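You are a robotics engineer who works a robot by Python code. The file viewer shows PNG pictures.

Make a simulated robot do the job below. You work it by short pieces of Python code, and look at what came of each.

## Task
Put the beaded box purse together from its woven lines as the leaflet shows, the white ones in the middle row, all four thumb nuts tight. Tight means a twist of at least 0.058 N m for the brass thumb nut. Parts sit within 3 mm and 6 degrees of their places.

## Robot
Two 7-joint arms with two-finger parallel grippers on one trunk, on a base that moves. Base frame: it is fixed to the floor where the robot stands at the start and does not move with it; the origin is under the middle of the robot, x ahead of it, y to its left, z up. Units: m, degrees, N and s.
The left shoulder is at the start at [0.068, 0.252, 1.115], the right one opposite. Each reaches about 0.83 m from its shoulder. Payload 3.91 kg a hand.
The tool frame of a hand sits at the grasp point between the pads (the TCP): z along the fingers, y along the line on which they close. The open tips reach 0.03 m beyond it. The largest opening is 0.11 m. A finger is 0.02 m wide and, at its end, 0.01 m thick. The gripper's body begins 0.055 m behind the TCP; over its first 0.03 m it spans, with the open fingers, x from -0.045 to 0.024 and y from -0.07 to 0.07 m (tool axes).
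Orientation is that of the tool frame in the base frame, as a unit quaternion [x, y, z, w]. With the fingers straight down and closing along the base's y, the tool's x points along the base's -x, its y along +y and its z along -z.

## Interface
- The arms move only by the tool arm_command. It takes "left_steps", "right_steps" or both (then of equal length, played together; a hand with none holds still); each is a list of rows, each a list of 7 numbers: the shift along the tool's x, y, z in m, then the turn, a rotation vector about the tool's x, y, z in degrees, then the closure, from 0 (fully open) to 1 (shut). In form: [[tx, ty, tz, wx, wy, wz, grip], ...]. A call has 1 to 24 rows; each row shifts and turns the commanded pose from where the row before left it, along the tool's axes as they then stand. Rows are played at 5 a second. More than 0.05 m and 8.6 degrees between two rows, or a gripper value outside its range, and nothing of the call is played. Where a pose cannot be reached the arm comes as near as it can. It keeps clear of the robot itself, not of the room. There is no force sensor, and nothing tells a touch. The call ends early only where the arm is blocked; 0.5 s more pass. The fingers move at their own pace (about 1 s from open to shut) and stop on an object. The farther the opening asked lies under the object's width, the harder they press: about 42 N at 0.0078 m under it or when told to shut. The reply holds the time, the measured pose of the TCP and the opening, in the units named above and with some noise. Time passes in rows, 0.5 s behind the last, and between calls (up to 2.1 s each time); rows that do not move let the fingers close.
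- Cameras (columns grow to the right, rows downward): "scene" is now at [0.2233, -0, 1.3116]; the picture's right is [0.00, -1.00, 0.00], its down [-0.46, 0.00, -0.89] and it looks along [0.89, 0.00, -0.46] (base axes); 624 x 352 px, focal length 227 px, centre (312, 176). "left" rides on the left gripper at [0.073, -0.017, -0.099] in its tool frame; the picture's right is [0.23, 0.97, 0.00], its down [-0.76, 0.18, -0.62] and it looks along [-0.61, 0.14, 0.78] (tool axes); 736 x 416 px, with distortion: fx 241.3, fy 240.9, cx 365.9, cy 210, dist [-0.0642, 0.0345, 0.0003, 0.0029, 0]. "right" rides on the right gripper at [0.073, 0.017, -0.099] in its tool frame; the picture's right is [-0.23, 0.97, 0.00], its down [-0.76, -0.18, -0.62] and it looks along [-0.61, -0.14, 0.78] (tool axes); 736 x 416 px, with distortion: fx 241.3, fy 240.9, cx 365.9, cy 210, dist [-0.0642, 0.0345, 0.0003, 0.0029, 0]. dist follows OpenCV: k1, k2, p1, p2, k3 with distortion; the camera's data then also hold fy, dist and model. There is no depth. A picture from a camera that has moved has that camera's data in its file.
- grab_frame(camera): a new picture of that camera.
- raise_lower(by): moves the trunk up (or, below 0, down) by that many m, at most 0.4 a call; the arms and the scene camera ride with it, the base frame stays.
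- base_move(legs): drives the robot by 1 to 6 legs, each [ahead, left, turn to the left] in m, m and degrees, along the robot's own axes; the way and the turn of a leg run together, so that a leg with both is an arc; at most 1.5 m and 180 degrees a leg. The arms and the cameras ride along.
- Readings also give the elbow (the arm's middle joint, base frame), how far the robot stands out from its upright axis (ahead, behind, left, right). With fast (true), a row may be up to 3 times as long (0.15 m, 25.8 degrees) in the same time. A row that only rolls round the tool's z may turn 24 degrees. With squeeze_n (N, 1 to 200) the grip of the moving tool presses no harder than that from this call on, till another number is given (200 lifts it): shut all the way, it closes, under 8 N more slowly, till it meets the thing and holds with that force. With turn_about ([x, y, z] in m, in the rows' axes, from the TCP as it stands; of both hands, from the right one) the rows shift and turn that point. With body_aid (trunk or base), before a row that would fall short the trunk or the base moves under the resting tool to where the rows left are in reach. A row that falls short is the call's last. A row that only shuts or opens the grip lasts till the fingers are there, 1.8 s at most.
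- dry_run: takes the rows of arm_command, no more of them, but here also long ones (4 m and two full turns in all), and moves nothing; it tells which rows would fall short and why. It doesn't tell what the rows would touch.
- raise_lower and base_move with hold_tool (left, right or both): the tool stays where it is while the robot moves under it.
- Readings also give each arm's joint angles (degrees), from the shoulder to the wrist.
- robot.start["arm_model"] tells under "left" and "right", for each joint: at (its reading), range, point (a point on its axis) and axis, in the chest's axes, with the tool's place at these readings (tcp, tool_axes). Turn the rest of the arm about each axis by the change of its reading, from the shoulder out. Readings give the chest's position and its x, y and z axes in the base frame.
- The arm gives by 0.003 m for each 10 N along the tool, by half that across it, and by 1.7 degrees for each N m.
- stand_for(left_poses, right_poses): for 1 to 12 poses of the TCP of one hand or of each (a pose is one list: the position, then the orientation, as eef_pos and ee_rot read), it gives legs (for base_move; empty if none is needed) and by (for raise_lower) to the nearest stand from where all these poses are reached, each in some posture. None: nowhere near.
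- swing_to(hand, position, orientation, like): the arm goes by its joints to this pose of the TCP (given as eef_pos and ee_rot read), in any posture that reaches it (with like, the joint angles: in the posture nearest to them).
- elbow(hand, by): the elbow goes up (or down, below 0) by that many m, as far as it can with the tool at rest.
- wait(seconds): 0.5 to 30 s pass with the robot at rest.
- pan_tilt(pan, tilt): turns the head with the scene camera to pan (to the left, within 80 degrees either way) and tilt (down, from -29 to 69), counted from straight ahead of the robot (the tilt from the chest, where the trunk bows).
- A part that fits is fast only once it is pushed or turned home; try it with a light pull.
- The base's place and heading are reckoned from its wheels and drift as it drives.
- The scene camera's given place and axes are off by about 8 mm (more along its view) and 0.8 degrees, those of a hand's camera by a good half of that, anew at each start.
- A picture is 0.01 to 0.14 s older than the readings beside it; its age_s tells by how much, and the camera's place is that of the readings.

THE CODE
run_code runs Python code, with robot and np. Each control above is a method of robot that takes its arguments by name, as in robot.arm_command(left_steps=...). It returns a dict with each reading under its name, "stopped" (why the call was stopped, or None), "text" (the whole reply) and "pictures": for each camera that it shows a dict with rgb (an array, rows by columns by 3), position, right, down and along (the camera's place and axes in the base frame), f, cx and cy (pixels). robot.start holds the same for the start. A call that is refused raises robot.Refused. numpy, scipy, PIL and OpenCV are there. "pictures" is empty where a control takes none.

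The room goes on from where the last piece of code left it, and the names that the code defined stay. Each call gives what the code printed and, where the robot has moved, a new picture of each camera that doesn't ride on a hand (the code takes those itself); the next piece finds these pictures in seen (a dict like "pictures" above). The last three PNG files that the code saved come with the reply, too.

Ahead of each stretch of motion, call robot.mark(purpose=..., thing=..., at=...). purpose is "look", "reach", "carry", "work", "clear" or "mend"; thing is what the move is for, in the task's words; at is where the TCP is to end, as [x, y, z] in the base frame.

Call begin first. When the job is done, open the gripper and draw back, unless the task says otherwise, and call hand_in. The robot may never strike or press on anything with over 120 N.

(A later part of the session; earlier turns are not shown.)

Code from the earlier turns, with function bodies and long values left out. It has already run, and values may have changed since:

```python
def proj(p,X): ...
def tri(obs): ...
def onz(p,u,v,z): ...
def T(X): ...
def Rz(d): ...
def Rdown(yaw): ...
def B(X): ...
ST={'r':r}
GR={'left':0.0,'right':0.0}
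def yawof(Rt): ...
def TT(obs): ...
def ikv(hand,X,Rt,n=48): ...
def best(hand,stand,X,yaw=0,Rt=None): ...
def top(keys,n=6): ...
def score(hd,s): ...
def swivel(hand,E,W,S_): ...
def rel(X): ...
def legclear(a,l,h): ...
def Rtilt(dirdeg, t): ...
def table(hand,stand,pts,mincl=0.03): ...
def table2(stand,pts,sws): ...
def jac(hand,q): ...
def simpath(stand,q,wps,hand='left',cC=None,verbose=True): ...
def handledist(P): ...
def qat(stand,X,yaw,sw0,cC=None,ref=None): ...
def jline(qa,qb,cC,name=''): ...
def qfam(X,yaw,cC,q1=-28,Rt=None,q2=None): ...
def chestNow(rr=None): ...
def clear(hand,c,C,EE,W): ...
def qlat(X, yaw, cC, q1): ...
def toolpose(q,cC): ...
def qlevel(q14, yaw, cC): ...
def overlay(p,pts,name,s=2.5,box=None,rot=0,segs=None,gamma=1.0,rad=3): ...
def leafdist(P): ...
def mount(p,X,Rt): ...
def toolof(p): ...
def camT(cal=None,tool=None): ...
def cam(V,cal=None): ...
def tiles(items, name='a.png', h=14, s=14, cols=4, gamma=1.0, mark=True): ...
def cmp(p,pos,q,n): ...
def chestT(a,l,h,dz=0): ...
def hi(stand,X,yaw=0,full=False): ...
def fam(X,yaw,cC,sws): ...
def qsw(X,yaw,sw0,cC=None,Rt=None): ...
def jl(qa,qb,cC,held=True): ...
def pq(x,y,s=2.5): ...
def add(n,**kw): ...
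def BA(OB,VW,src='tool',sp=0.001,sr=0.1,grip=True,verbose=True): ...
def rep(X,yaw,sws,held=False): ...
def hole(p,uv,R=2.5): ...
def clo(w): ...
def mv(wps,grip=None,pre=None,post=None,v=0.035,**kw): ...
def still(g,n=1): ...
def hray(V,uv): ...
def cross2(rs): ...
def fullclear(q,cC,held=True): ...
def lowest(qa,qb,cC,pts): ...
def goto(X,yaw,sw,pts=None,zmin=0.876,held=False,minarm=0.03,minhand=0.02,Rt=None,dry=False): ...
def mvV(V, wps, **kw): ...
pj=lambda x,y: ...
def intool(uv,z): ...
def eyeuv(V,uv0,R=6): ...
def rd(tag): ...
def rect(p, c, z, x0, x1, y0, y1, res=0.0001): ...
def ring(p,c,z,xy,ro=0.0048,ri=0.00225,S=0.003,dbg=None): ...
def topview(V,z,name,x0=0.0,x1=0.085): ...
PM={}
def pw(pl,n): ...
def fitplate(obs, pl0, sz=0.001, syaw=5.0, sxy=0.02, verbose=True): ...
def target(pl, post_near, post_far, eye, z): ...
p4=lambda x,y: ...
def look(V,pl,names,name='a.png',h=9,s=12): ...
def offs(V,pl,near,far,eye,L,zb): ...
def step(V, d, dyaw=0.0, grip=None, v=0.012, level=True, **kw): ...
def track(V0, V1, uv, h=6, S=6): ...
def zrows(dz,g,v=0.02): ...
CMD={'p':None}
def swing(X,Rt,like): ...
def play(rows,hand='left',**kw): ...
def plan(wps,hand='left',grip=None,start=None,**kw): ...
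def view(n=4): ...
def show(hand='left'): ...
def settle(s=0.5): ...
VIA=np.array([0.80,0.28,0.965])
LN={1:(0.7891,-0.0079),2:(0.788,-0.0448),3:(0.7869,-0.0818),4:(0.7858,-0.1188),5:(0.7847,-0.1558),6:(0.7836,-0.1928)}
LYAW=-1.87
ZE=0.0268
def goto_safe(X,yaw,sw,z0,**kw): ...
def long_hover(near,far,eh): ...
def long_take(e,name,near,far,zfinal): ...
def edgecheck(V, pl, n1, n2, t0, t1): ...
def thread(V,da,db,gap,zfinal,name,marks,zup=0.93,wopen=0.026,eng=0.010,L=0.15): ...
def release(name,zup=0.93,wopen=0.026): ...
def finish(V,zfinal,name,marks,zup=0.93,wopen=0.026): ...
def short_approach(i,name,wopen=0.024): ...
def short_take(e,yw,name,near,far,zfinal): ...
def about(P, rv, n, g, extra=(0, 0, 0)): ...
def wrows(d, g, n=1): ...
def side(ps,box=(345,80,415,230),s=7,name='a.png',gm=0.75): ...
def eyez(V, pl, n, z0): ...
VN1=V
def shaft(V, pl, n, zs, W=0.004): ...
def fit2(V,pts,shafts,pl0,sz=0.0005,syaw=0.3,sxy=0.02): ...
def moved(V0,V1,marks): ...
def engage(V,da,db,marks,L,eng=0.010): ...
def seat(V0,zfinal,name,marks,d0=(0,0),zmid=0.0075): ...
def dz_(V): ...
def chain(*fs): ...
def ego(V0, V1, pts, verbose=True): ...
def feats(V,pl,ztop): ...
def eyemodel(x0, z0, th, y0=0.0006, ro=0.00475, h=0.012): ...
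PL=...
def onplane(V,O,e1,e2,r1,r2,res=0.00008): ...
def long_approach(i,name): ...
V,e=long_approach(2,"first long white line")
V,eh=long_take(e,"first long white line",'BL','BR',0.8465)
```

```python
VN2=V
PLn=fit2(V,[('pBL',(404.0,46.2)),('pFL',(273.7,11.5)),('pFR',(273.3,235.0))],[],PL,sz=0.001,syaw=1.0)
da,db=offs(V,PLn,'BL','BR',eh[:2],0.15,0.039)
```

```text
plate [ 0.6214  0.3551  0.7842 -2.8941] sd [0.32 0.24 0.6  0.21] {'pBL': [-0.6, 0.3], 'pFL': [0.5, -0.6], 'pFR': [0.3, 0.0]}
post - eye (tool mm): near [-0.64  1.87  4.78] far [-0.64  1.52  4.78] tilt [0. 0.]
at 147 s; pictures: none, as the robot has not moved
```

```python
LM2=[(404.5,36),(396,46),(413,46)]
def long_set(V,da,db,zfinal,name,marks=LM2,zup=0.93):
    V1=engage(V,da,db,marks,0.15)
    if abs(dz_(V1))>3.2: raise RuntimeError('hand high')
    play(zrows(CMD['p'][0][2]-zfinal,1.0,0.014));show();V2=view(4);print('dz',dz_(V2))
    m=moved(V,V2,marks)
    if min(m)>1.3 or dz_(V2)>3.5: side([V,V1,V2],box=(350,20,440,180),s=6);raise RuntimeError('blocked')
    X=CMD['p'][0].copy();dz=X[2]-zup;X[2]=zup
    robot.mark(purpose="clear",thing=name,at=list(B(X)))
    play(still(clo(0.026))+zrows(dz,clo(0.026),0.035),squeeze_n=200);show()
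    V3=view(6);side([V1,V2],box=(350,20,440,180),s=6,name='c.png')
    overlay(V3,[proj(cam(V3),pw(PL,n))[0] for n in PM if n[0]=='p'],'b.png',box=(230,0,560,280),s=4)
    return V2,V3
PL=PLn.copy();PL[2]=0.7838
V2,V3=long_set(V,da+[0,0.0005,0],db+[0,0.0004,0],0.847,"first long white line")
```

```text
t 148.2 cmd [0.6533 0.3571 0.8967] -92.93 | read-cmd mm [ 0.8 -0.1 -0.5] deg [0.06 0.1  0.09] w 0.0063 q [19, 136, -108, 116, 44, 32, -5] clear 0.113 0.111
marks moved [[0.0, -0.12], [0.0, -0.12], [0.0, 0.0]]
t 149.5 cmd [0.6533 0.3571 0.847 ] -92.93 | read-cmd mm [ 0.2 -0.2  0.4] deg [0.12 0.19 0.03] w 0.0063 q [24, 130, -107, 115, 47, 24, -7] clear 0.094 0.111
dz 0.8
marks moved [[-3.0, 1.0], [0.0, -0.25], [0.0, -2.62]]
t 151.2 cmd [0.6533 0.3571 0.93  ] -92.93 | read-cmd mm [-0.1 -3.8  0.4] deg [0.12 0.19 0.03] w 0.0264 q [16, 141, -108, 117, 42, 36, -3] clear 0.130 0.113
at 151 s; pictures: scene, c.png, b.png
```

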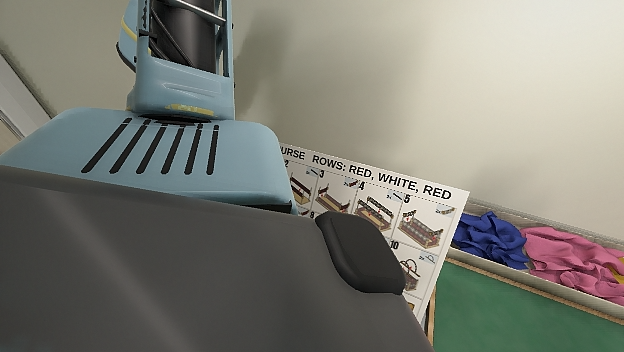

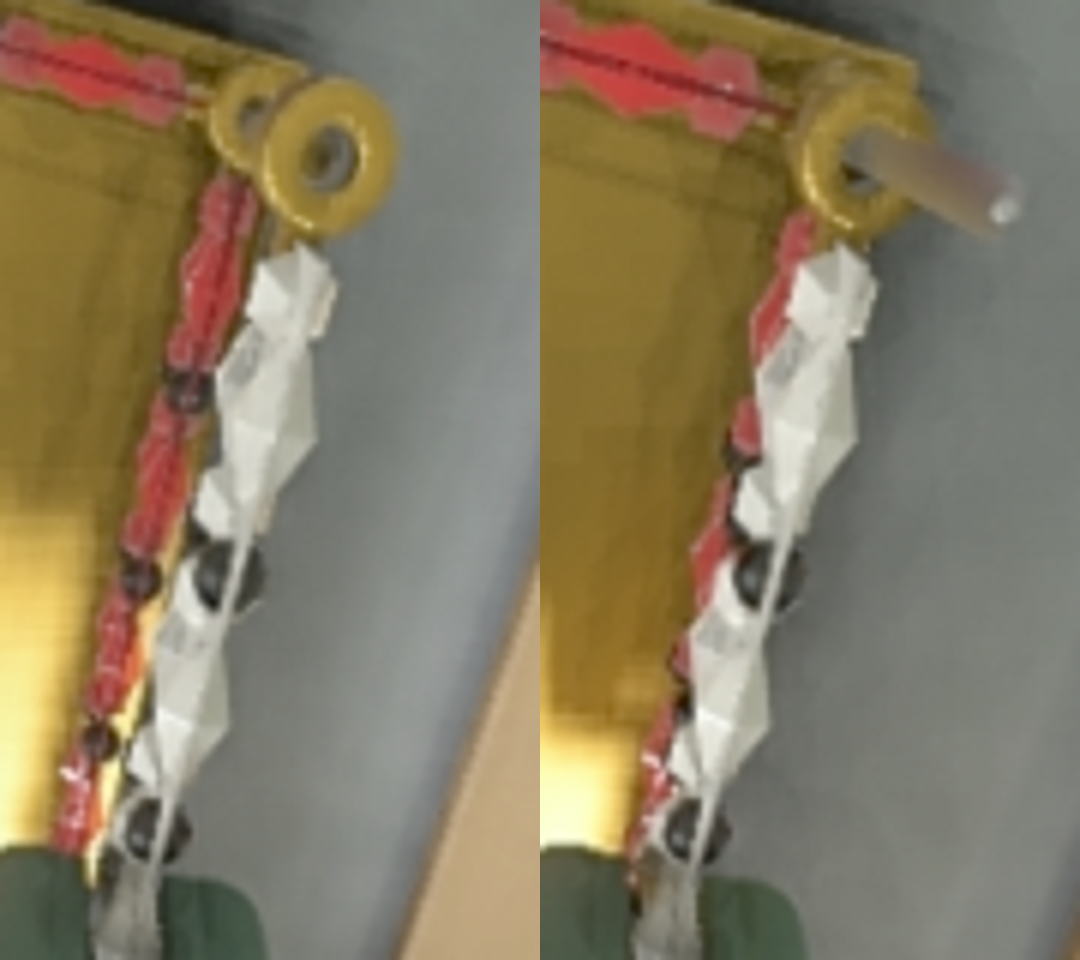

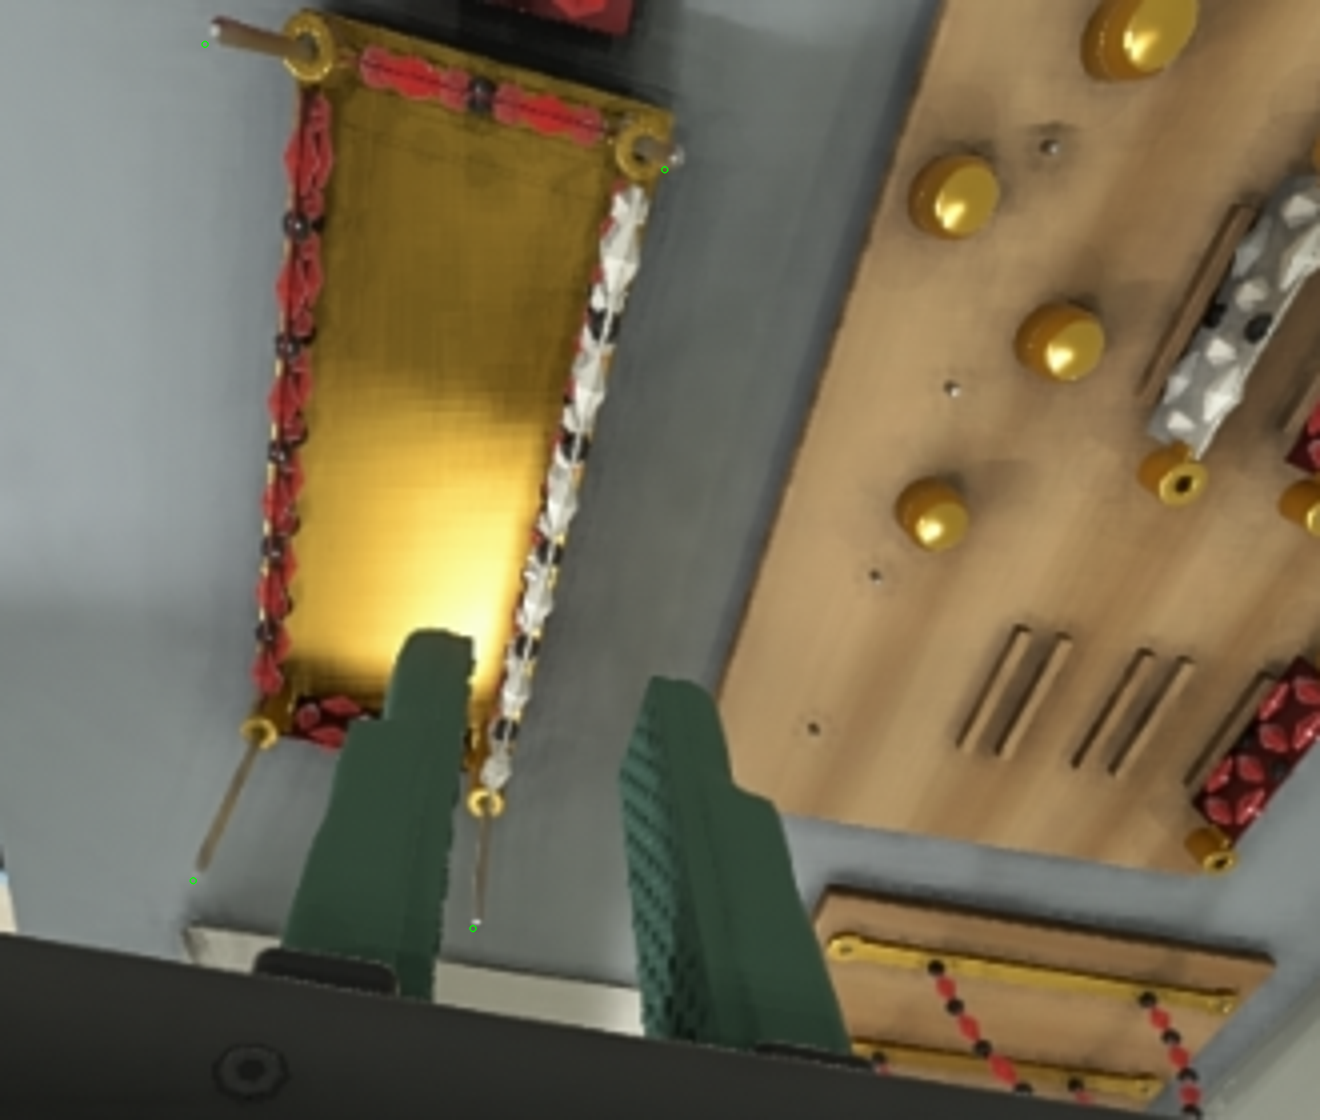

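```python
VN3=view(8);print(dz_(VN3),(VN3['rd'][0]-VN3['tool'][0])*1000)
look(VN3,PL,['pBL','pFL','pBR','pFR'],'c.png')
V,e=long_approach(6,"second long white line")
```

```text
2.1 [-0.7267 -2.7688  2.0634]
swing [29, 143, -82, 103, -8, 41, -136] [  0.108   0.067   0.928   4.763 133.714] lowest 0.897 OK
t 158.2 cmd [ 0.8561 -0.1952  0.868 ] -1.87 | read-cmd mm [-0.  -0.5  1.7] deg [ 0.05 -0.22  0.16] w 0.0264 q [-24, 136, 15, 90, -55, 50, -116] clear 0.068 0.050
eye [ 783.7894 -194.2626    4.5108    2.0405] expected [ 783.6 -192.8]
   down cl 0.054 lim 11 sw 53 [-31, 136, 16, 88, -56, 45, -116] [0.74 0.   1.22]
at 158 s; pictures: scene, c.png, a.png
```

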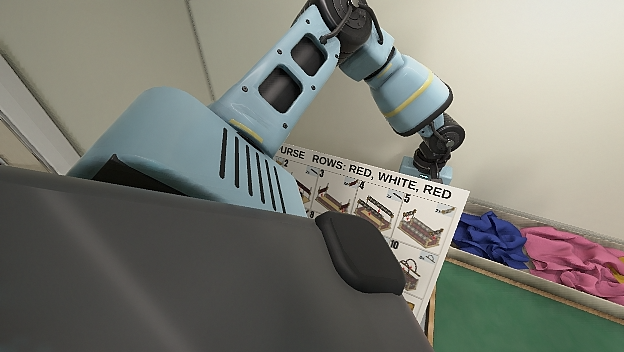

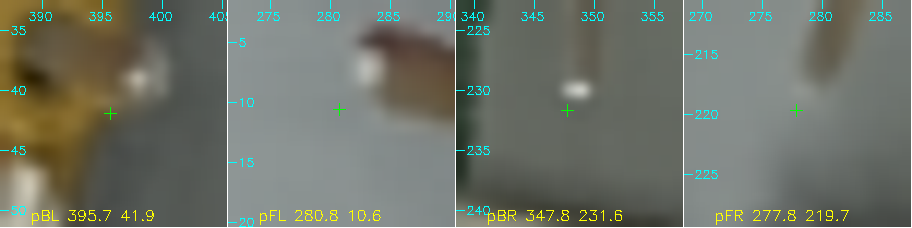

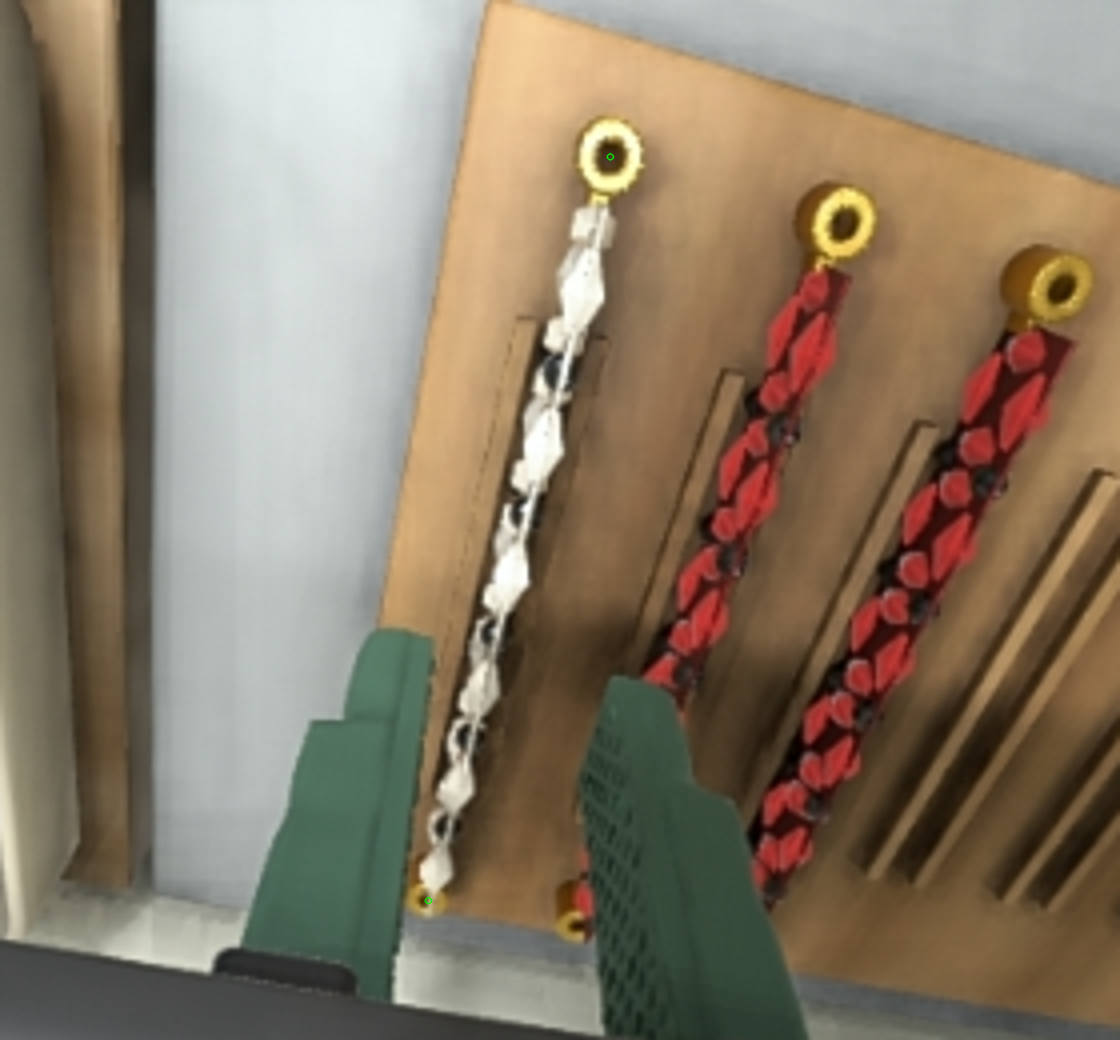

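```python
V,eh=long_take(e,"second long white line",'FL','FR',0.847)
look(V,PL,['pFL','pBL','pBR','pFR','cBL'],'a.png')
overlay(V,[proj(cam(V),pw(PL,n))[0] for n in PM if n[0] in 'pc'],'b.png',box=(300,20,620,300),s=4)
```

```text
t 160.8 cmd [ 0.8562 -0.1971  0.8238] -1.87 | read-cmd mm [ 0.5 -0.7  1.8] deg [ 0.07 -0.34  0.16] w 0.0062 q [-32, 135, 20, 88, -59, 46, -114] clear 0.055 0.049
t 164.6 cmd [0.81  0.29  0.975] 68.00 | read-cmd mm [ 0.7 -0.8 -0.5] deg [-0.17  0.15 -0.25] w 0.0061 q [58, 139, -79, 99, -46, 56, -110] clear 0.136 0.080
in hand [72.5186  0.5351  4.4343  2.3434]
swing [11, 144, -120, 123, 49, 46, -19] [ 0.11   0.071  0.929 20.69  95.427] lowest 0.877 OK
Traceback (most recent call last):
  File "code80", line 10, in long_hover
    goto_safe(Xt,yw,115,0.93,held=True,zmin=0.877)
    ~~~~~~~~~^^^^^^^^^^^^^^^^^^^^^^^^^^^^^^^^^^^^^
  File "code80", line 6, in goto_safe
    if ok: return goto([X[0],X[1],zz],yaw,sw,**kw)
                  ~~~~^^^^^^^^^^^^^^^^^^^^^^^^^^^^
  File "code61", line 16, in goto
    return swing(X,Rdown(yaw) if Rt is None else Rt,q)
  File "code78", line 4, in swing
    rr=robot.swing_to(hand='left',position=[float(x) for x in B(X)],orientation=[float(x) for x in Rot.from_matrix(MT@Rt).as_quat()],like=[float(x) for x in like]);ST['r']=rr
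Refused: it found no way there; nothing moved
at 165 s; pictures: scene
```

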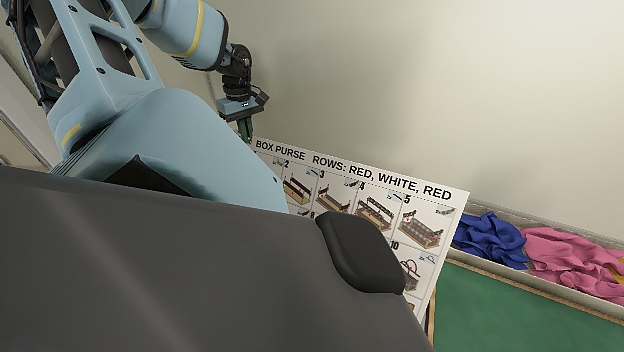

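```python
import io,contextlib
def goto_any(X,yaw,sws,zs,**kw):
    for sw in sws:
        for zz in zs:
            with contextlib.redirect_stdout(io.StringIO()): ok=goto([X[0],X[1],zz],yaw,sw,dry=True,**kw)
            if ok:
                try: return goto([X[0],X[1],zz],yaw,sw,**kw)
                except robot.Refused as ex: print('refused',sw,zz);break
    raise RuntimeError('no swing')
def long_hover(near,far,eh):
    Xt,yw=target(PL,near,far,eh[:2],0.9115)
    goto_any(Xt,yw,[115,108,102,96,122],np.arange(0.93,0.99,0.004),held=True,zmin=0.877)
    play(plan([(Xt,Rdown(yw))],v=0.016)+still(1.0,2));show()
    V=view();eh=ring(V,camT(),ZE,eh[:2]);print('in hand',eh*1000)
    return V,eh
V,eh=long_hover('FL','FR',np.array([0.0725,0.0005]))
look(V,PL,['pFL','pBL','pBR','pFR','cBL'],'a.png')
overlay(V,[proj(cam(V),pw(PL,n))[0] for n in PM if n[0] in 'pc'],'b.png',box=(300,20,620,300),s=4)
```

```text
swing [11, 144, -120, 123, 49, 46, -19] [ 0.11   0.071  0.929 20.689 95.425] lowest 0.877 OK
refused 115 0.9740000000000001
swing [11, 144, -120, 123, 49, 46, -19] [ 0.11   0.071  0.929 20.689 95.425] lowest 0.877 OK
refused 108 0.9740000000000001
swing [11, 144, -120, 123, 49, 46, -19] [ 0.11   0.071  0.929 20.689 95.425] lowest 0.877 OK
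refused 102 0.9740000000000001
swing [11, 144, -120, 123, 49, 46, -19] [ 0.11   0.071  0.929 20.689 95.425] lowest 0.877 OK
refused 96 0.9740000000000001
swing [11, 144, -120, 123, 49, 46, -19] [ 0.11   0.071  0.929 20.689 95.425] lowest 0.877 OK
refused 122 0.9740000000000001
Traceback (most recent call last):
  File "code128", line 17, in <module>
    V,eh=long_hover('FL','FR',np.array([0.0725,0.0005]))
         ~~~~~~~~~~^^^^^^^^^^^^^^^^^^^^^^^^^^^^^^^^^^^^^
  File "code128", line 13, in long_hover
    goto_any(Xt,yw,[115,108,102,96,122],np.arange(0.93,0.99,0.004),held=True,zmin=0.877)
    ~~~~~~~~^^^^^^^^^^^^^^^^^^^^^^^^^^^^^^^^^^^^^^^^^^^^^^^^^^^^^^^^^^^^^^^^^^^^^^^^^^^^
  File "code128", line 10, in goto_any
    raise RuntimeError('no swing')
RuntimeError: no swing
at 165 s; pictures: scene
```

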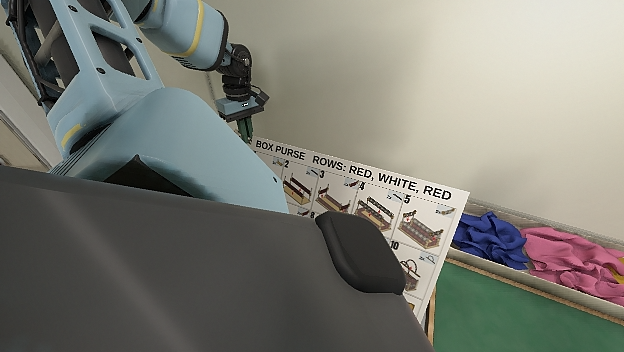

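```python
def long_hover(near,far,eh):
    Xt,yw=target(PL,near,far,eh[:2],0.9115);X0,R0_=CMD['p'];y0=yawof(R0_)%360
    Xe=Xt+[0,0,0.012]
    wps=[(X0+(Xe-X0)*t+[0,0,0.012*np.sin(np.pi*t)],Rdown(y0+(yw-y0)*t)) for t in (0.25,0.5,0.75,1.0)]
    rows=plan(wps,v=0.036,w=8.55)
    d=robot.dry_run(left_steps=rows[:24]);print(len(rows),d['text'])
    if 'every row is in reach' not in d['text']: raise RuntimeError('reach')
    simpath(None,ST['r']['left_joint angles'],[('w%d'%i,w[0],yawof(w[1])) for i,w in enumerate(wps)],cC=chestNow())
    return rows+[[0,0,0.007,0,0,0,1.0],[0,0,0.005,0,0,0,1.0]]+still(1.0,2)
rows=long_hover('FL','FR',np.array([0.0725,0.0005]))
print(np.round(rows,3)[[0,1,5,12,20,-6,-5]])
```

```text
25 every row is in reach
   w0 cl 0.128 lim 0 sw 67 [50, 147, -87, 108, -33, 45, -73] [0.53 0.25 1.36]
   w1 cl 0.125 lim -3 sw 80 [42, 150, -97, 115, -17, 35, -43] [0.53 0.21 1.38]
   w2 cl 0.128 lim -4 sw 91 [37, 150, -108, 120, 1, 29, -18] [0.54 0.2  1.39]
   w3 cl 0.143 lim -3 sw 99 [35, 147, -118, 123, 21, 25, 5] [0.56 0.21 1.38]
[[ 0.     0.005  0.     0.     0.    -4.563  1.   ]
 [ 0.     0.01   0.001  0.     0.    -8.296  1.   ]
 [-0.005  0.008  0.001  0.     0.    -8.296  1.   ]
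 [-0.01  -0.     0.002  0.     0.    -8.296  1.   ]
 [-0.004 -0.009  0.004  0.     0.    -8.296  1.   ]
 [ 0.    -0.01   0.004  0.     0.    -8.296  1.   ]
 [ 0.001 -0.004  0.002  0.     0.    -3.733  1.   ]]
at 165 s; pictures: scene
```

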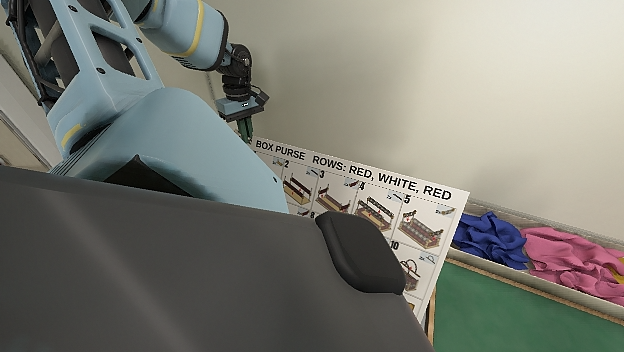

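```python
play(rows);show()
V=view(6);eh=ring(V,camT(),ZE,(0.0725,0.0005));print('in hand',eh*1000)
look(V,PL,['pFL','pBL','pBR','cBL'],'a.png')
overlay(V,[proj(cam(V),pw(PL,n))[0] for n in PM if n[0] in 'pc'],'b.png',box=(300,20,620,300),s=4)
```

```text
t 172.2 cmd [0.5891 0.3592 0.9115] -92.89 | read-cmd mm [-0.5 -2.   0.6] deg [ 0.   0.  -0.1] w 0.0061 q [-4, 130, -112, 124, 72, 51, -36] clear 0.111 0.108
in hand [72.4696  0.5626  4.8625  2.1585]
at 172 s; pictures: scene, a.png, b.png
```

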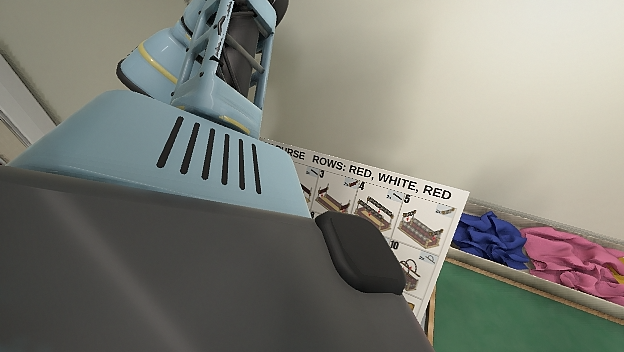

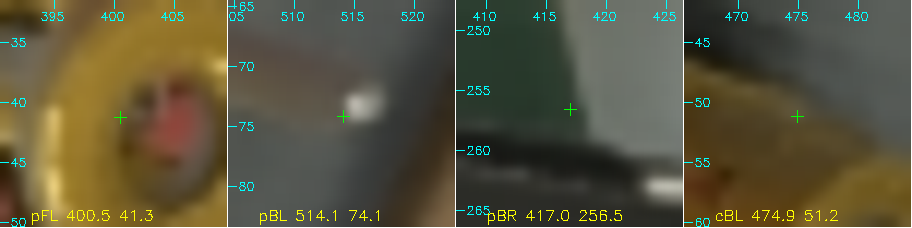

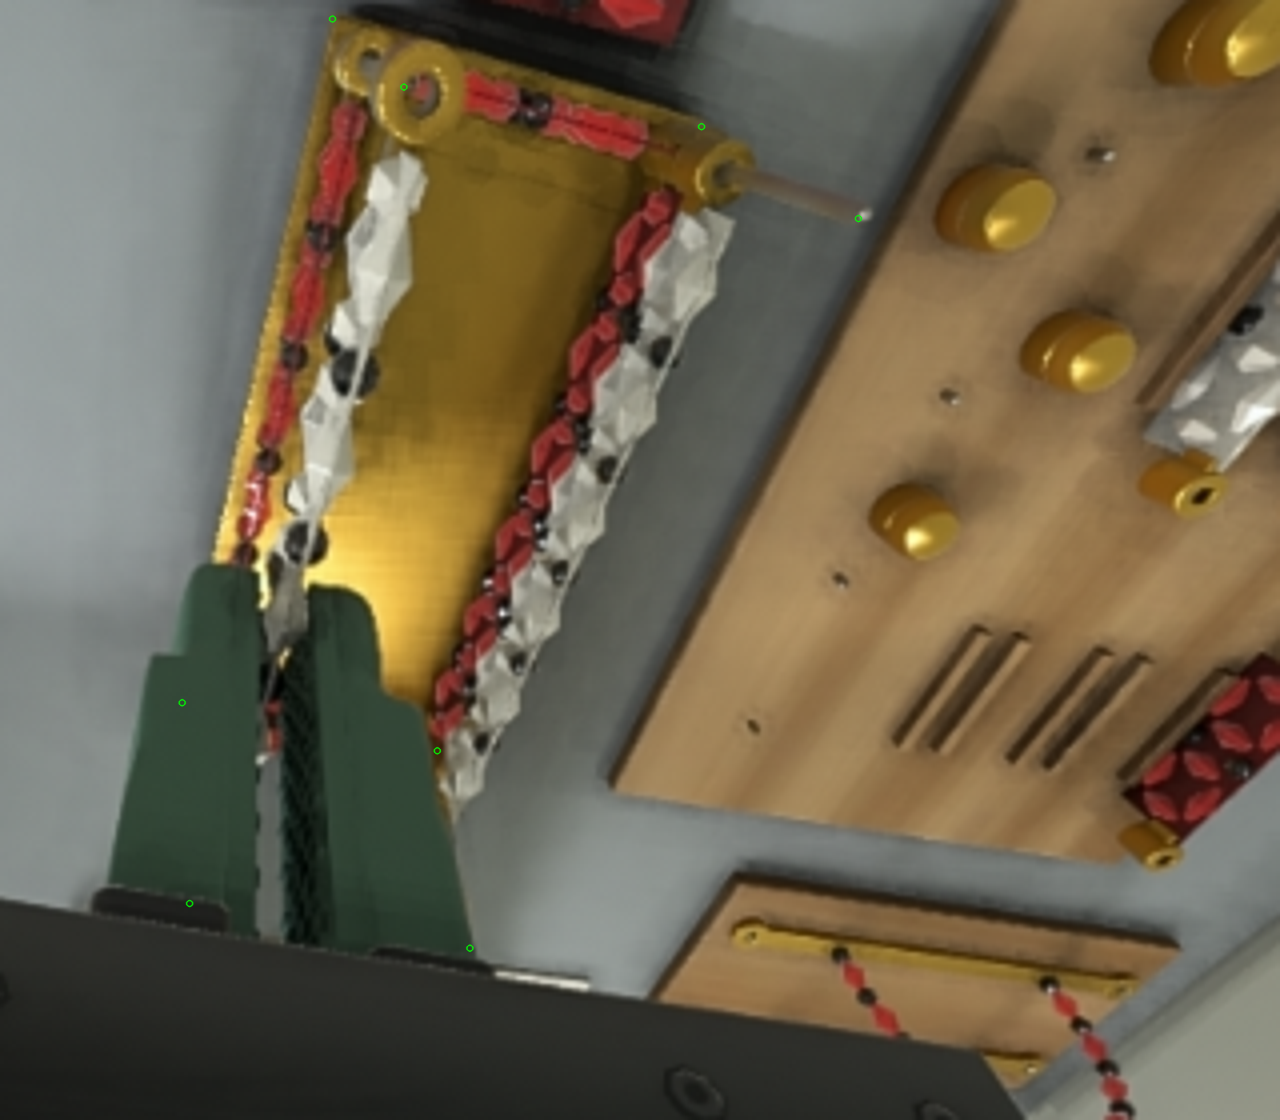

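```python
VN4=V
PLn=fit2(V,[('pFL',(402.4,39.4)),('pBL',(515.7,73.0))],[],PL,sz=0.0007,syaw=0.3)
print(edgecheck(V,PLn,'cFL','cFR',0.12,0.7),edgecheck(V,PLn,'cFL','cBL',0.4,0.85))
da,db=offs(V,PLn,'FL','FR',eh[:2],0.15,0.039)
```

```text
plate [ 0.622   0.3559  0.7837 -2.9795] sd [0.48 0.24 0.63 0.25] {'pFL': [-0.2, 0.2], 'pBL': [0.3, -0.2]}
[-0.63 -0.55 -0.64 -0.43 -0.45] [0.18 0.24 0.24 0.27 0.35]
post - eye (tool mm): near [0.91 0.58 5.29] far [0.91 0.35 5.29] tilt [0. 0.]
at 172 s; pictures: none, as the robot has not moved
```

```python
PL=PLn.copy()
LM2=[(405,34),(396.5,44),(413.5,44)]
V2,V3=long_set(V,da+[0,-0.0004,0],db+[0,-0.0001,0],0.8467,"second long white line",marks=LM2,zup=0.915)
```

```text
t 173.6 cmd [0.5894 0.3601 0.8962] -92.86 | read-cmd mm [ 0.5 -0.3  0.7] deg [ 0.    0.   -0.13] w 0.0061 q [-3, 129, -111, 123, 74, 49, -37] clear 0.105 0.107
marks moved [[0.0, 0.0], [0.0, 0.0], [-0.12, 0.12]]
t 175.1 cmd [0.5894 0.3601 0.8467] -92.86 | read-cmd mm [ 0.5 -1.2 -0.6] deg [-0.1   0.06 -0.13] w 0.0061 q [0, 123, -107, 121, 80, 43, -41] clear 0.090 0.106
dz 2.3
marks moved [[-0.12, -0.25], [0.0, 0.0], [-0.88, -4.5]]
t 176.6 cmd [0.5894 0.3601 0.915 ] -92.86 | read-cmd mm [-0.1 -2.5  0.9] deg [-0.1   0.06 -0.13] w 0.026 q [-4, 131, -113, 123, 71, 51, -35] clear 0.114 0.106
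at 177 s; pictures: scene, c.png, b.png
```

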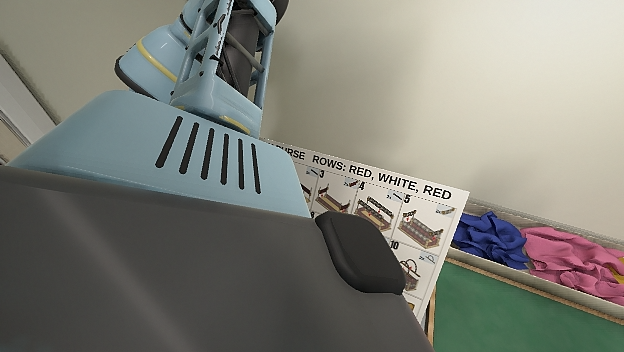

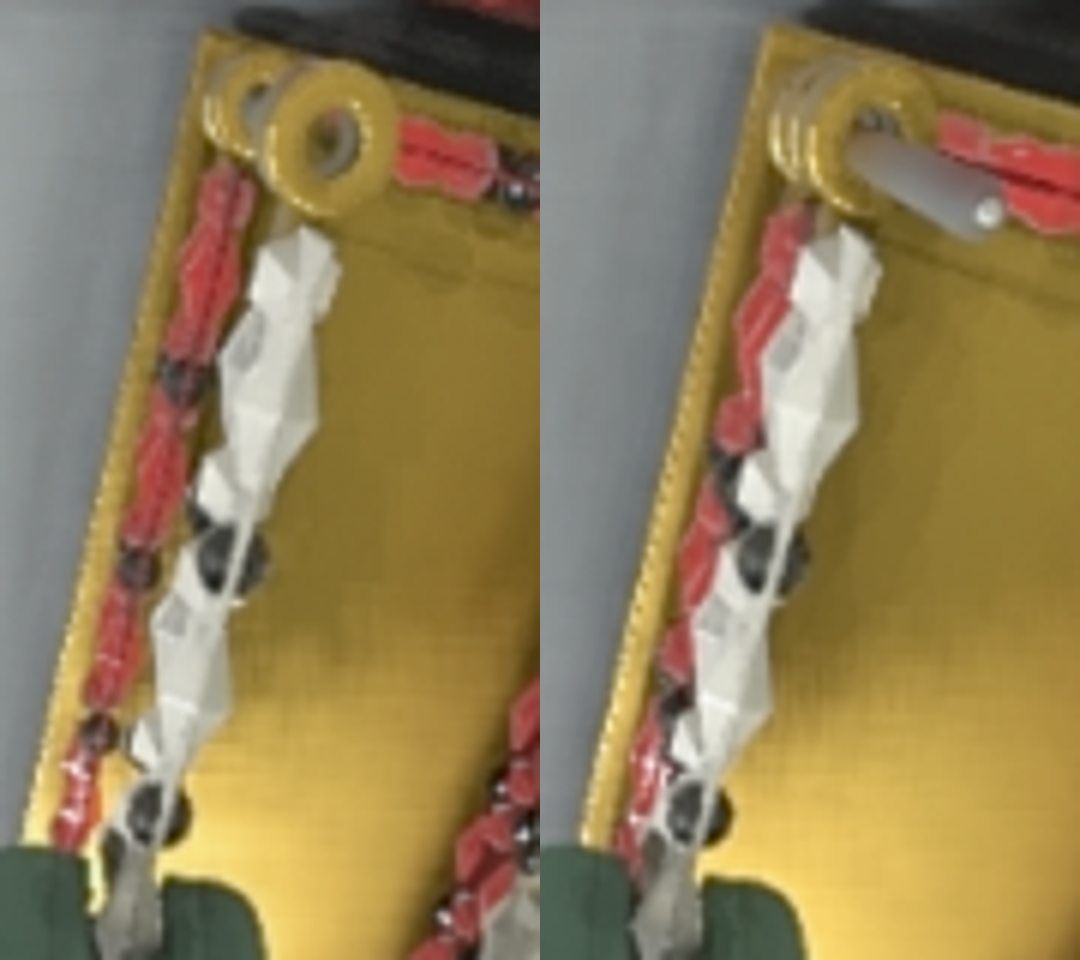

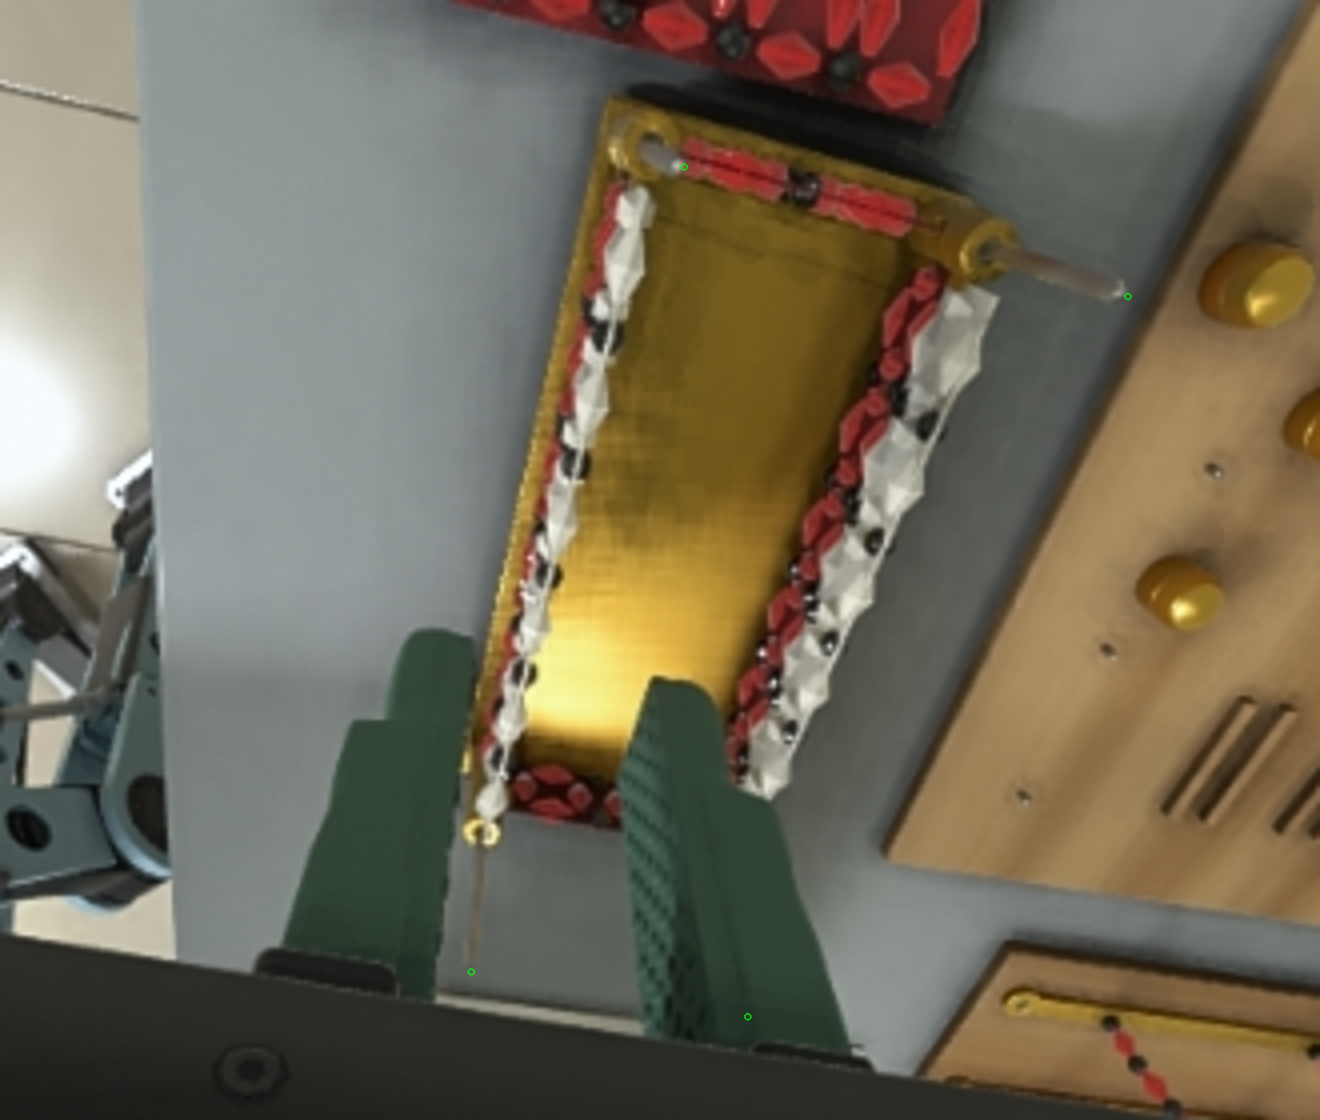

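```python
VN5=view(8)
look(VN5,PL,['pFL','pBL','pFR','cFL'],'c.png')
NUT0=[(0.75,0.365),(0.762,0.405),(0.73,0.43),(0.755,0.46)]
items=[]
for V_ in [VN2,VN3,VN4,VN1]:
    for n in NUT0:
        uv=proj(cam(V_),[n[0],n[1],0.795])[0];items.append((V_,np.clip(uv,[0,0],[735,415]),'%.0f %.0f'%tuple(uv)))
tiles(items,'a.png',h=30,s=6,cols=4,gamma=0.8)
```

```text
at 177 s; pictures: c.png, a.png
```

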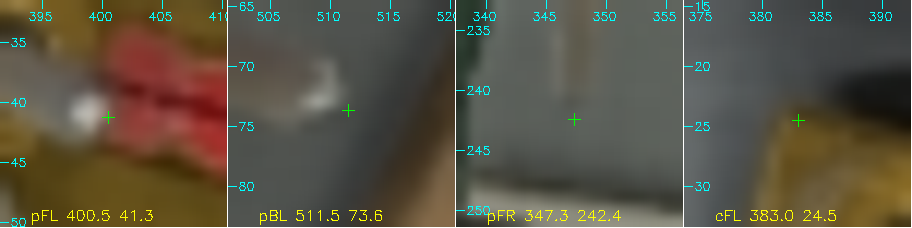

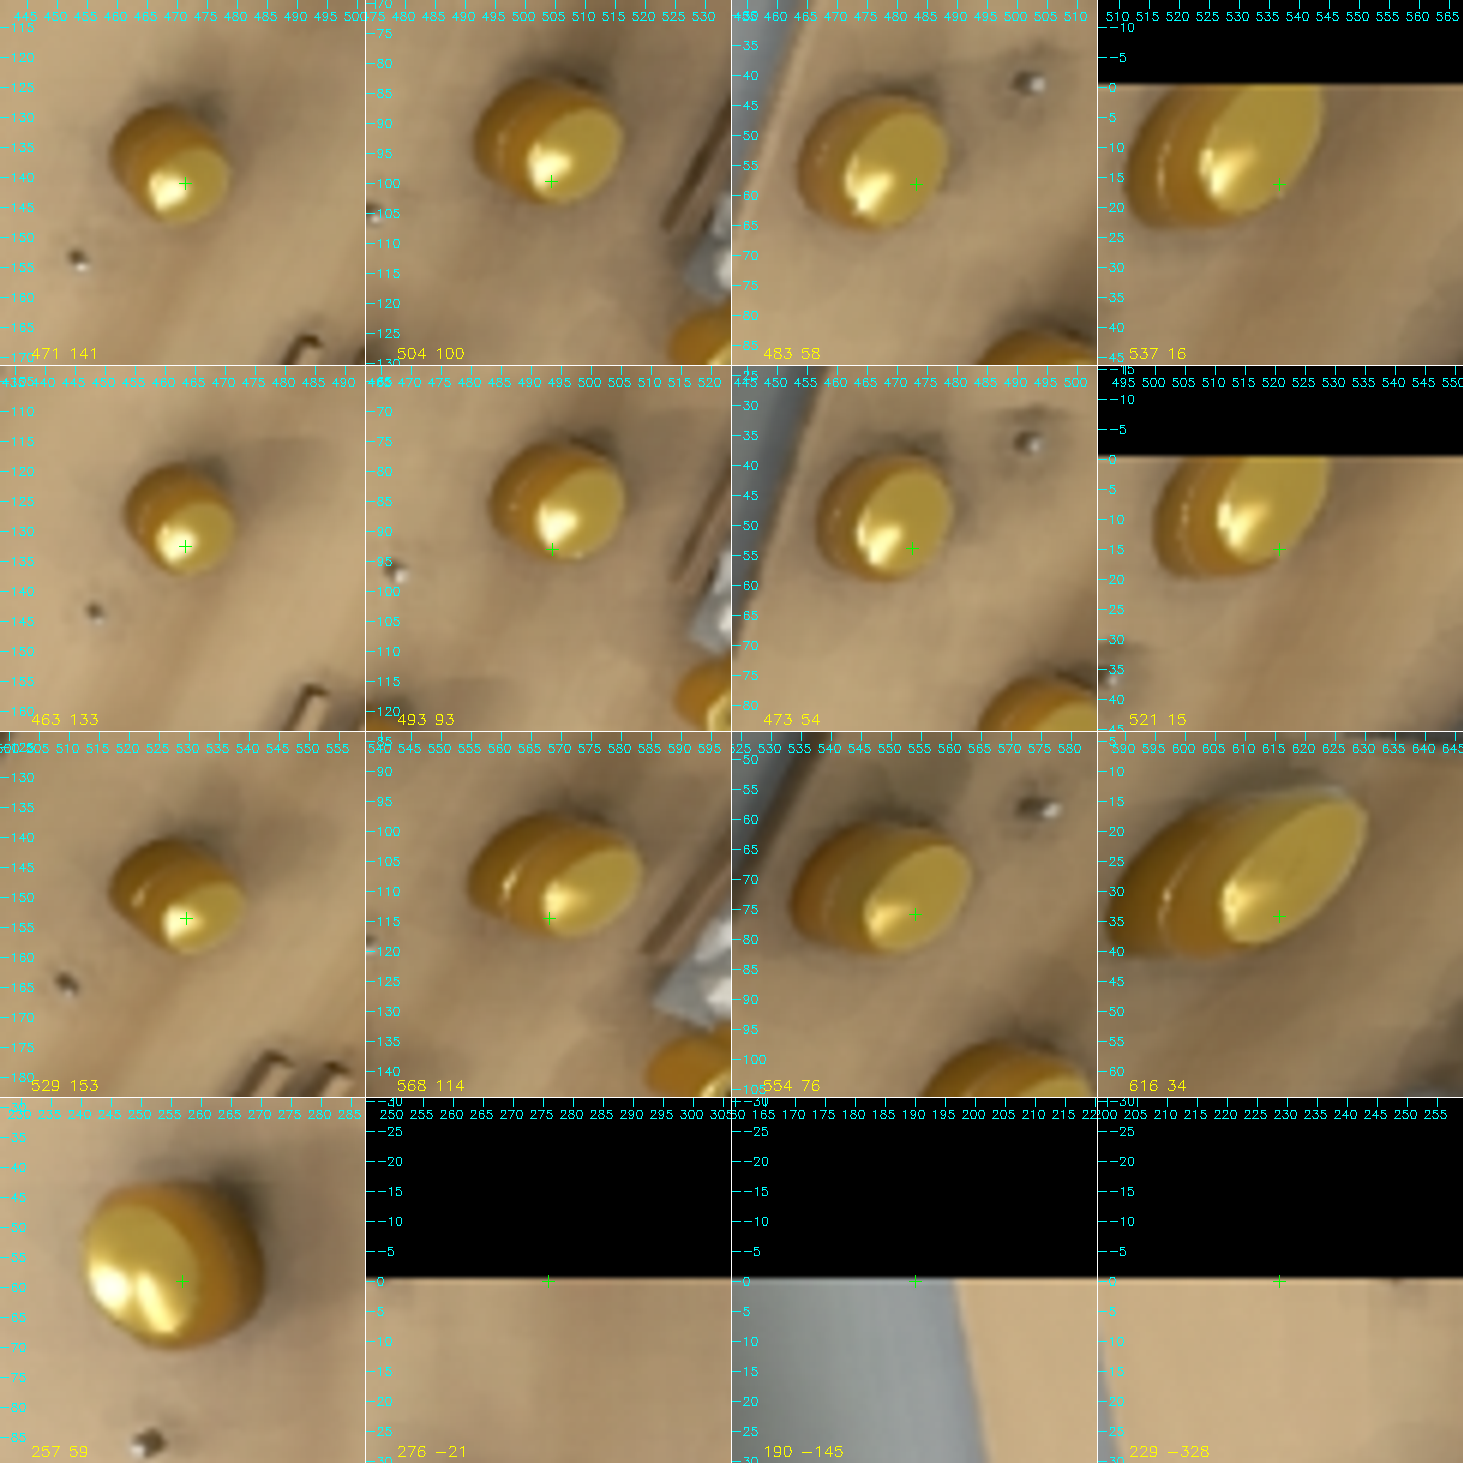

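```python
for obs in [[(VN2,471.8,141.3),(VN3,464.3,131),(VN4,531.3,153),(VN1,250,57)],[(VN2,507.7,95.3),(VN3,497.7,86.2),(VN4,575,109.3)],[(VN2,479.7,54.5),(VN3,471.8,48.5),(VN4,554,71)]]:
    X,r=tri([(cam(v),u,w) for v,u,w in obs]);print(X,np.round(r,4))
print(onz(cam(VN4),618.3,26.5,0.797))
P5=fit2(VN5,[('pFL',(398.7,40.8)),('pBL',(509.6,72.3)),('pFR',(347.4,241.0)),('cFL',(381.2,23.3))],[],PL,sz=0.001,syaw=1.0)
for n in ['FL','BL','FR']:
    P=pw(P5,'p'+n);print(n,eyez(VN5,P5,n,P5[2]+0.0355),((ring(VN5,cam(VN5),P5[2]+0.0355,P[:2])[:2]-P[:2])*1000).round(2))
P6=fit2(VN3,[('pBL',(398.2,39)),('pFL',(283.3,7.2)),('pBR',(348.6,230)),('pFR',(279.5,217.5))],[],PL,sz=0.001,syaw=1.0)
for n in ['BL','BR']:
    P=pw(P6,'p'+n);print(n,eyez(VN3,P6,n,P6[2]+0.0355),((ring(VN3,cam(VN3),P6[2]+0.0355,P[:2])[:2]-P[:2])*1000).round(2))
```

```text
[0.7479 0.3669 0.7998] [0.0005 0.0011 0.0004 0.0009]
[0.7595 0.4105 0.8013] [0.0011 0.001  0.0001]
[0.7262 0.4327 0.7972] [0.0012 0.001  0.0003]
[0.7513 0.4635 0.797 ]
plate [ 0.6214  0.3562  0.7827 -2.6962] sd [0.3  0.23 0.59 0.2 ] {'pFL': [-0.1, -0.5], 'pBL': [-0.0, -0.3], 'pFR': [-0.2, 0.5], 'cFL': [0.5, 0.7]}
FL (np.float64(0.822), array([0.08, 0.83]), array([4.98, 2.12])) [0.47 0.74]
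BL (np.float64(0.8172), array([-0.03, -0.44]), array([4.87, 2.14])) [-0.45 -0.41]
FR (np.float64(0.8173), array([-0.16, -0.01]), array([4.49, 2.31])) [-0.21  0.68]
plate [ 0.6224  0.3567  0.783  -3.0108] sd [0.26 0.25 0.51 0.18] {'pBL': [0.0, 0.1], 'pFL': [-0.0, -0.1], 'pBR': [0.3, -0.1], 'pFR': [-0.6, 0.3]}
BL (np.float64(0.8107), array([-0.07, -0.47]), array([4.8 , 2.22])) [-0.71 -0.38]
BR (np.float64(0.8193), array([-0.62, -0.04]), array([4.65, 2.09])) [-0.58 -0.59]
at 177 s; pictures: none, as the robot has not moved
```

```python
PL=np.array([0.6218,0.3563,0.7835,-2.85])
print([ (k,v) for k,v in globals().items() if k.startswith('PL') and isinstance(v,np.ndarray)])
V,e,yw=short_approach(4,"first short white line",wopen=0.019)
```

```text
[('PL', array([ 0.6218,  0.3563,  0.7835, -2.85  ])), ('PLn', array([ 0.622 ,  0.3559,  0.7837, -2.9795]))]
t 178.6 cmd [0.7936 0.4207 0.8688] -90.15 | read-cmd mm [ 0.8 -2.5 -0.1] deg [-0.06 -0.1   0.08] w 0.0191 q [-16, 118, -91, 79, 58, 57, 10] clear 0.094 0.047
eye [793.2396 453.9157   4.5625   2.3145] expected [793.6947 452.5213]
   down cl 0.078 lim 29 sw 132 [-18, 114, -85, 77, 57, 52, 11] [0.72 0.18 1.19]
at 179 s; pictures: scene, a.png
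```

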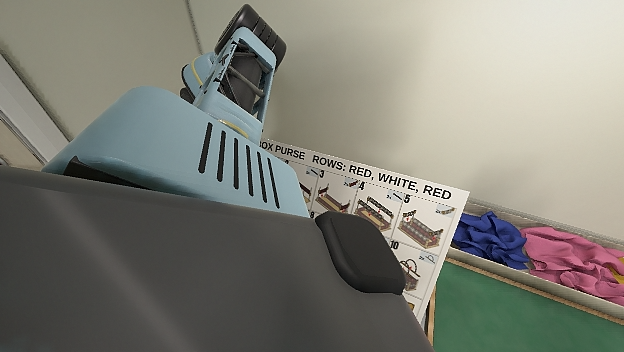

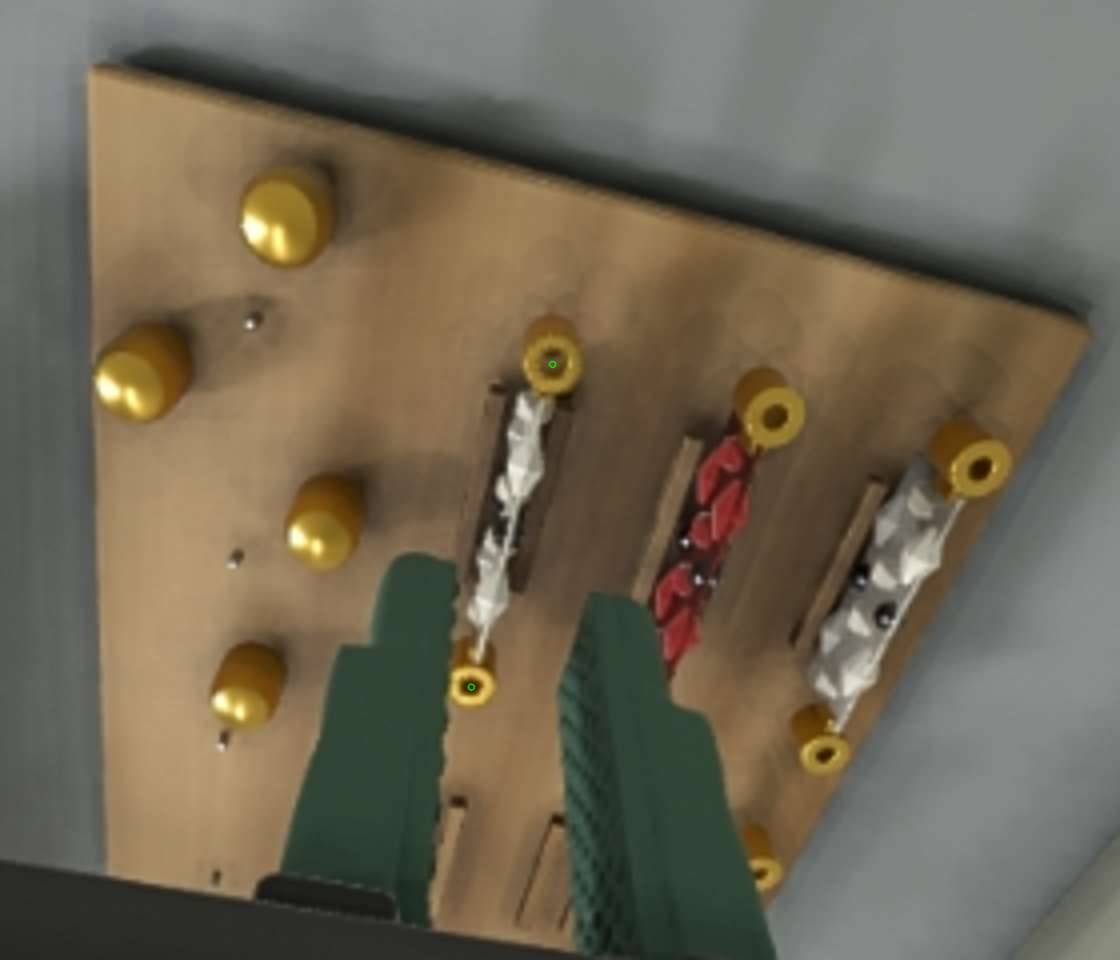

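```python
VN6=view(8)
ZS=0.0147
def short_take(e,yw,name,near,far,zfinal):
    c=np.array([e[0],e[1],0.8238])-Rdown(yw)@[0.0322,0.0004,0]
    play(plan([(c,Rdown(yw))],v=0.018)+still(GR['left']),squeeze_n=200)
    play(still(1.0),squeeze_n=32);show()
    if not 0.004<ST['r']['left_width']<0.009: raise RuntimeError('width')
    V=view();eh=ring(V,camT(),ZS,(0.032,0.0004));print('in hand',eh*1000)
    Xt,y2=target(PL,near,far,(eh[0],0.0005),0.900)
    robot.mark(purpose="carry",thing=name+", onto its two posts",at=list(B([Xt[0],Xt[1],zfinal])))
    u=(Xt-c)*[1,1,0];u/=np.linalg.norm(u)
    wps=[(c+[0,0,0.04],Rdown(yw)),(c+u*0.04+[0,0,0.094],Rdown(yw+(y2-yw)*0.25)),(Xt+[0,0,0.017],Rdown(y2))]
    rows=plan(wps,v=0.036,w=8.2,blend=0.02);rows+=[[0,0,0.01,0,0,0,1.0],[0,0,0.007,0,0,0,1.0]]+still(1.0,2)
    d_=robot.dry_run(left_steps=rows)
    if 'every row is in reach' not in d_['text']: print(d_['text']);raise RuntimeError('reach')
    play(rows);show()
    V=view(6);dbg=[];eh=ring(V,camT(),ZS,eh[:2],dbg=dbg);print('in hand',eh*1000)
    simpath(None,ST['r']['left_joint angles'],[('down',[Xt[0],Xt[1],zfinal],y2)],cC=chestNow())
    overlay(V,[proj(cam(V),pw(PL,n))[0] for n in PM if n[0] in 'pc'],'b.png',box=(100,20,660,280),s=2.7)
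    return V,eh
V,eh=short_take(e,yw,"first short white line",'BL','FL',0.847)
look(V,PL,['pBR','pFR','cBL','cBR'],'a.png')
```

```text
t 180.6 cmd [0.7928 0.4217 0.8238] -90.15 | read-cmd mm [ 1.8 -0.6  0.1] deg [-0.06 -0.1   0.08] w 0.006 q [-17, 114, -85, 77, 57, 52, 10] clear 0.079 0.046
in hand [31.4221  0.3378  4.4548  2.4923]
t 184.3 cmd [0.6261 0.4317 0.9   ] 177.15 | read-cmd mm [ 0.  -1.1 -0.1] deg [0.2  0.16 0.3 ] w 0.006 q [16, 126, -120, 105, 54, 45, -107] clear 0.095 0.076
in hand [31.5165  0.7023  4.6199  2.1707]
   down cl 0.093 lim 22 sw 124 [20, 120, -119, 103, 59, 40, -110] [0.66 0.23 1.26]
at 184 s; pictures: scene, b.png, a.png
```

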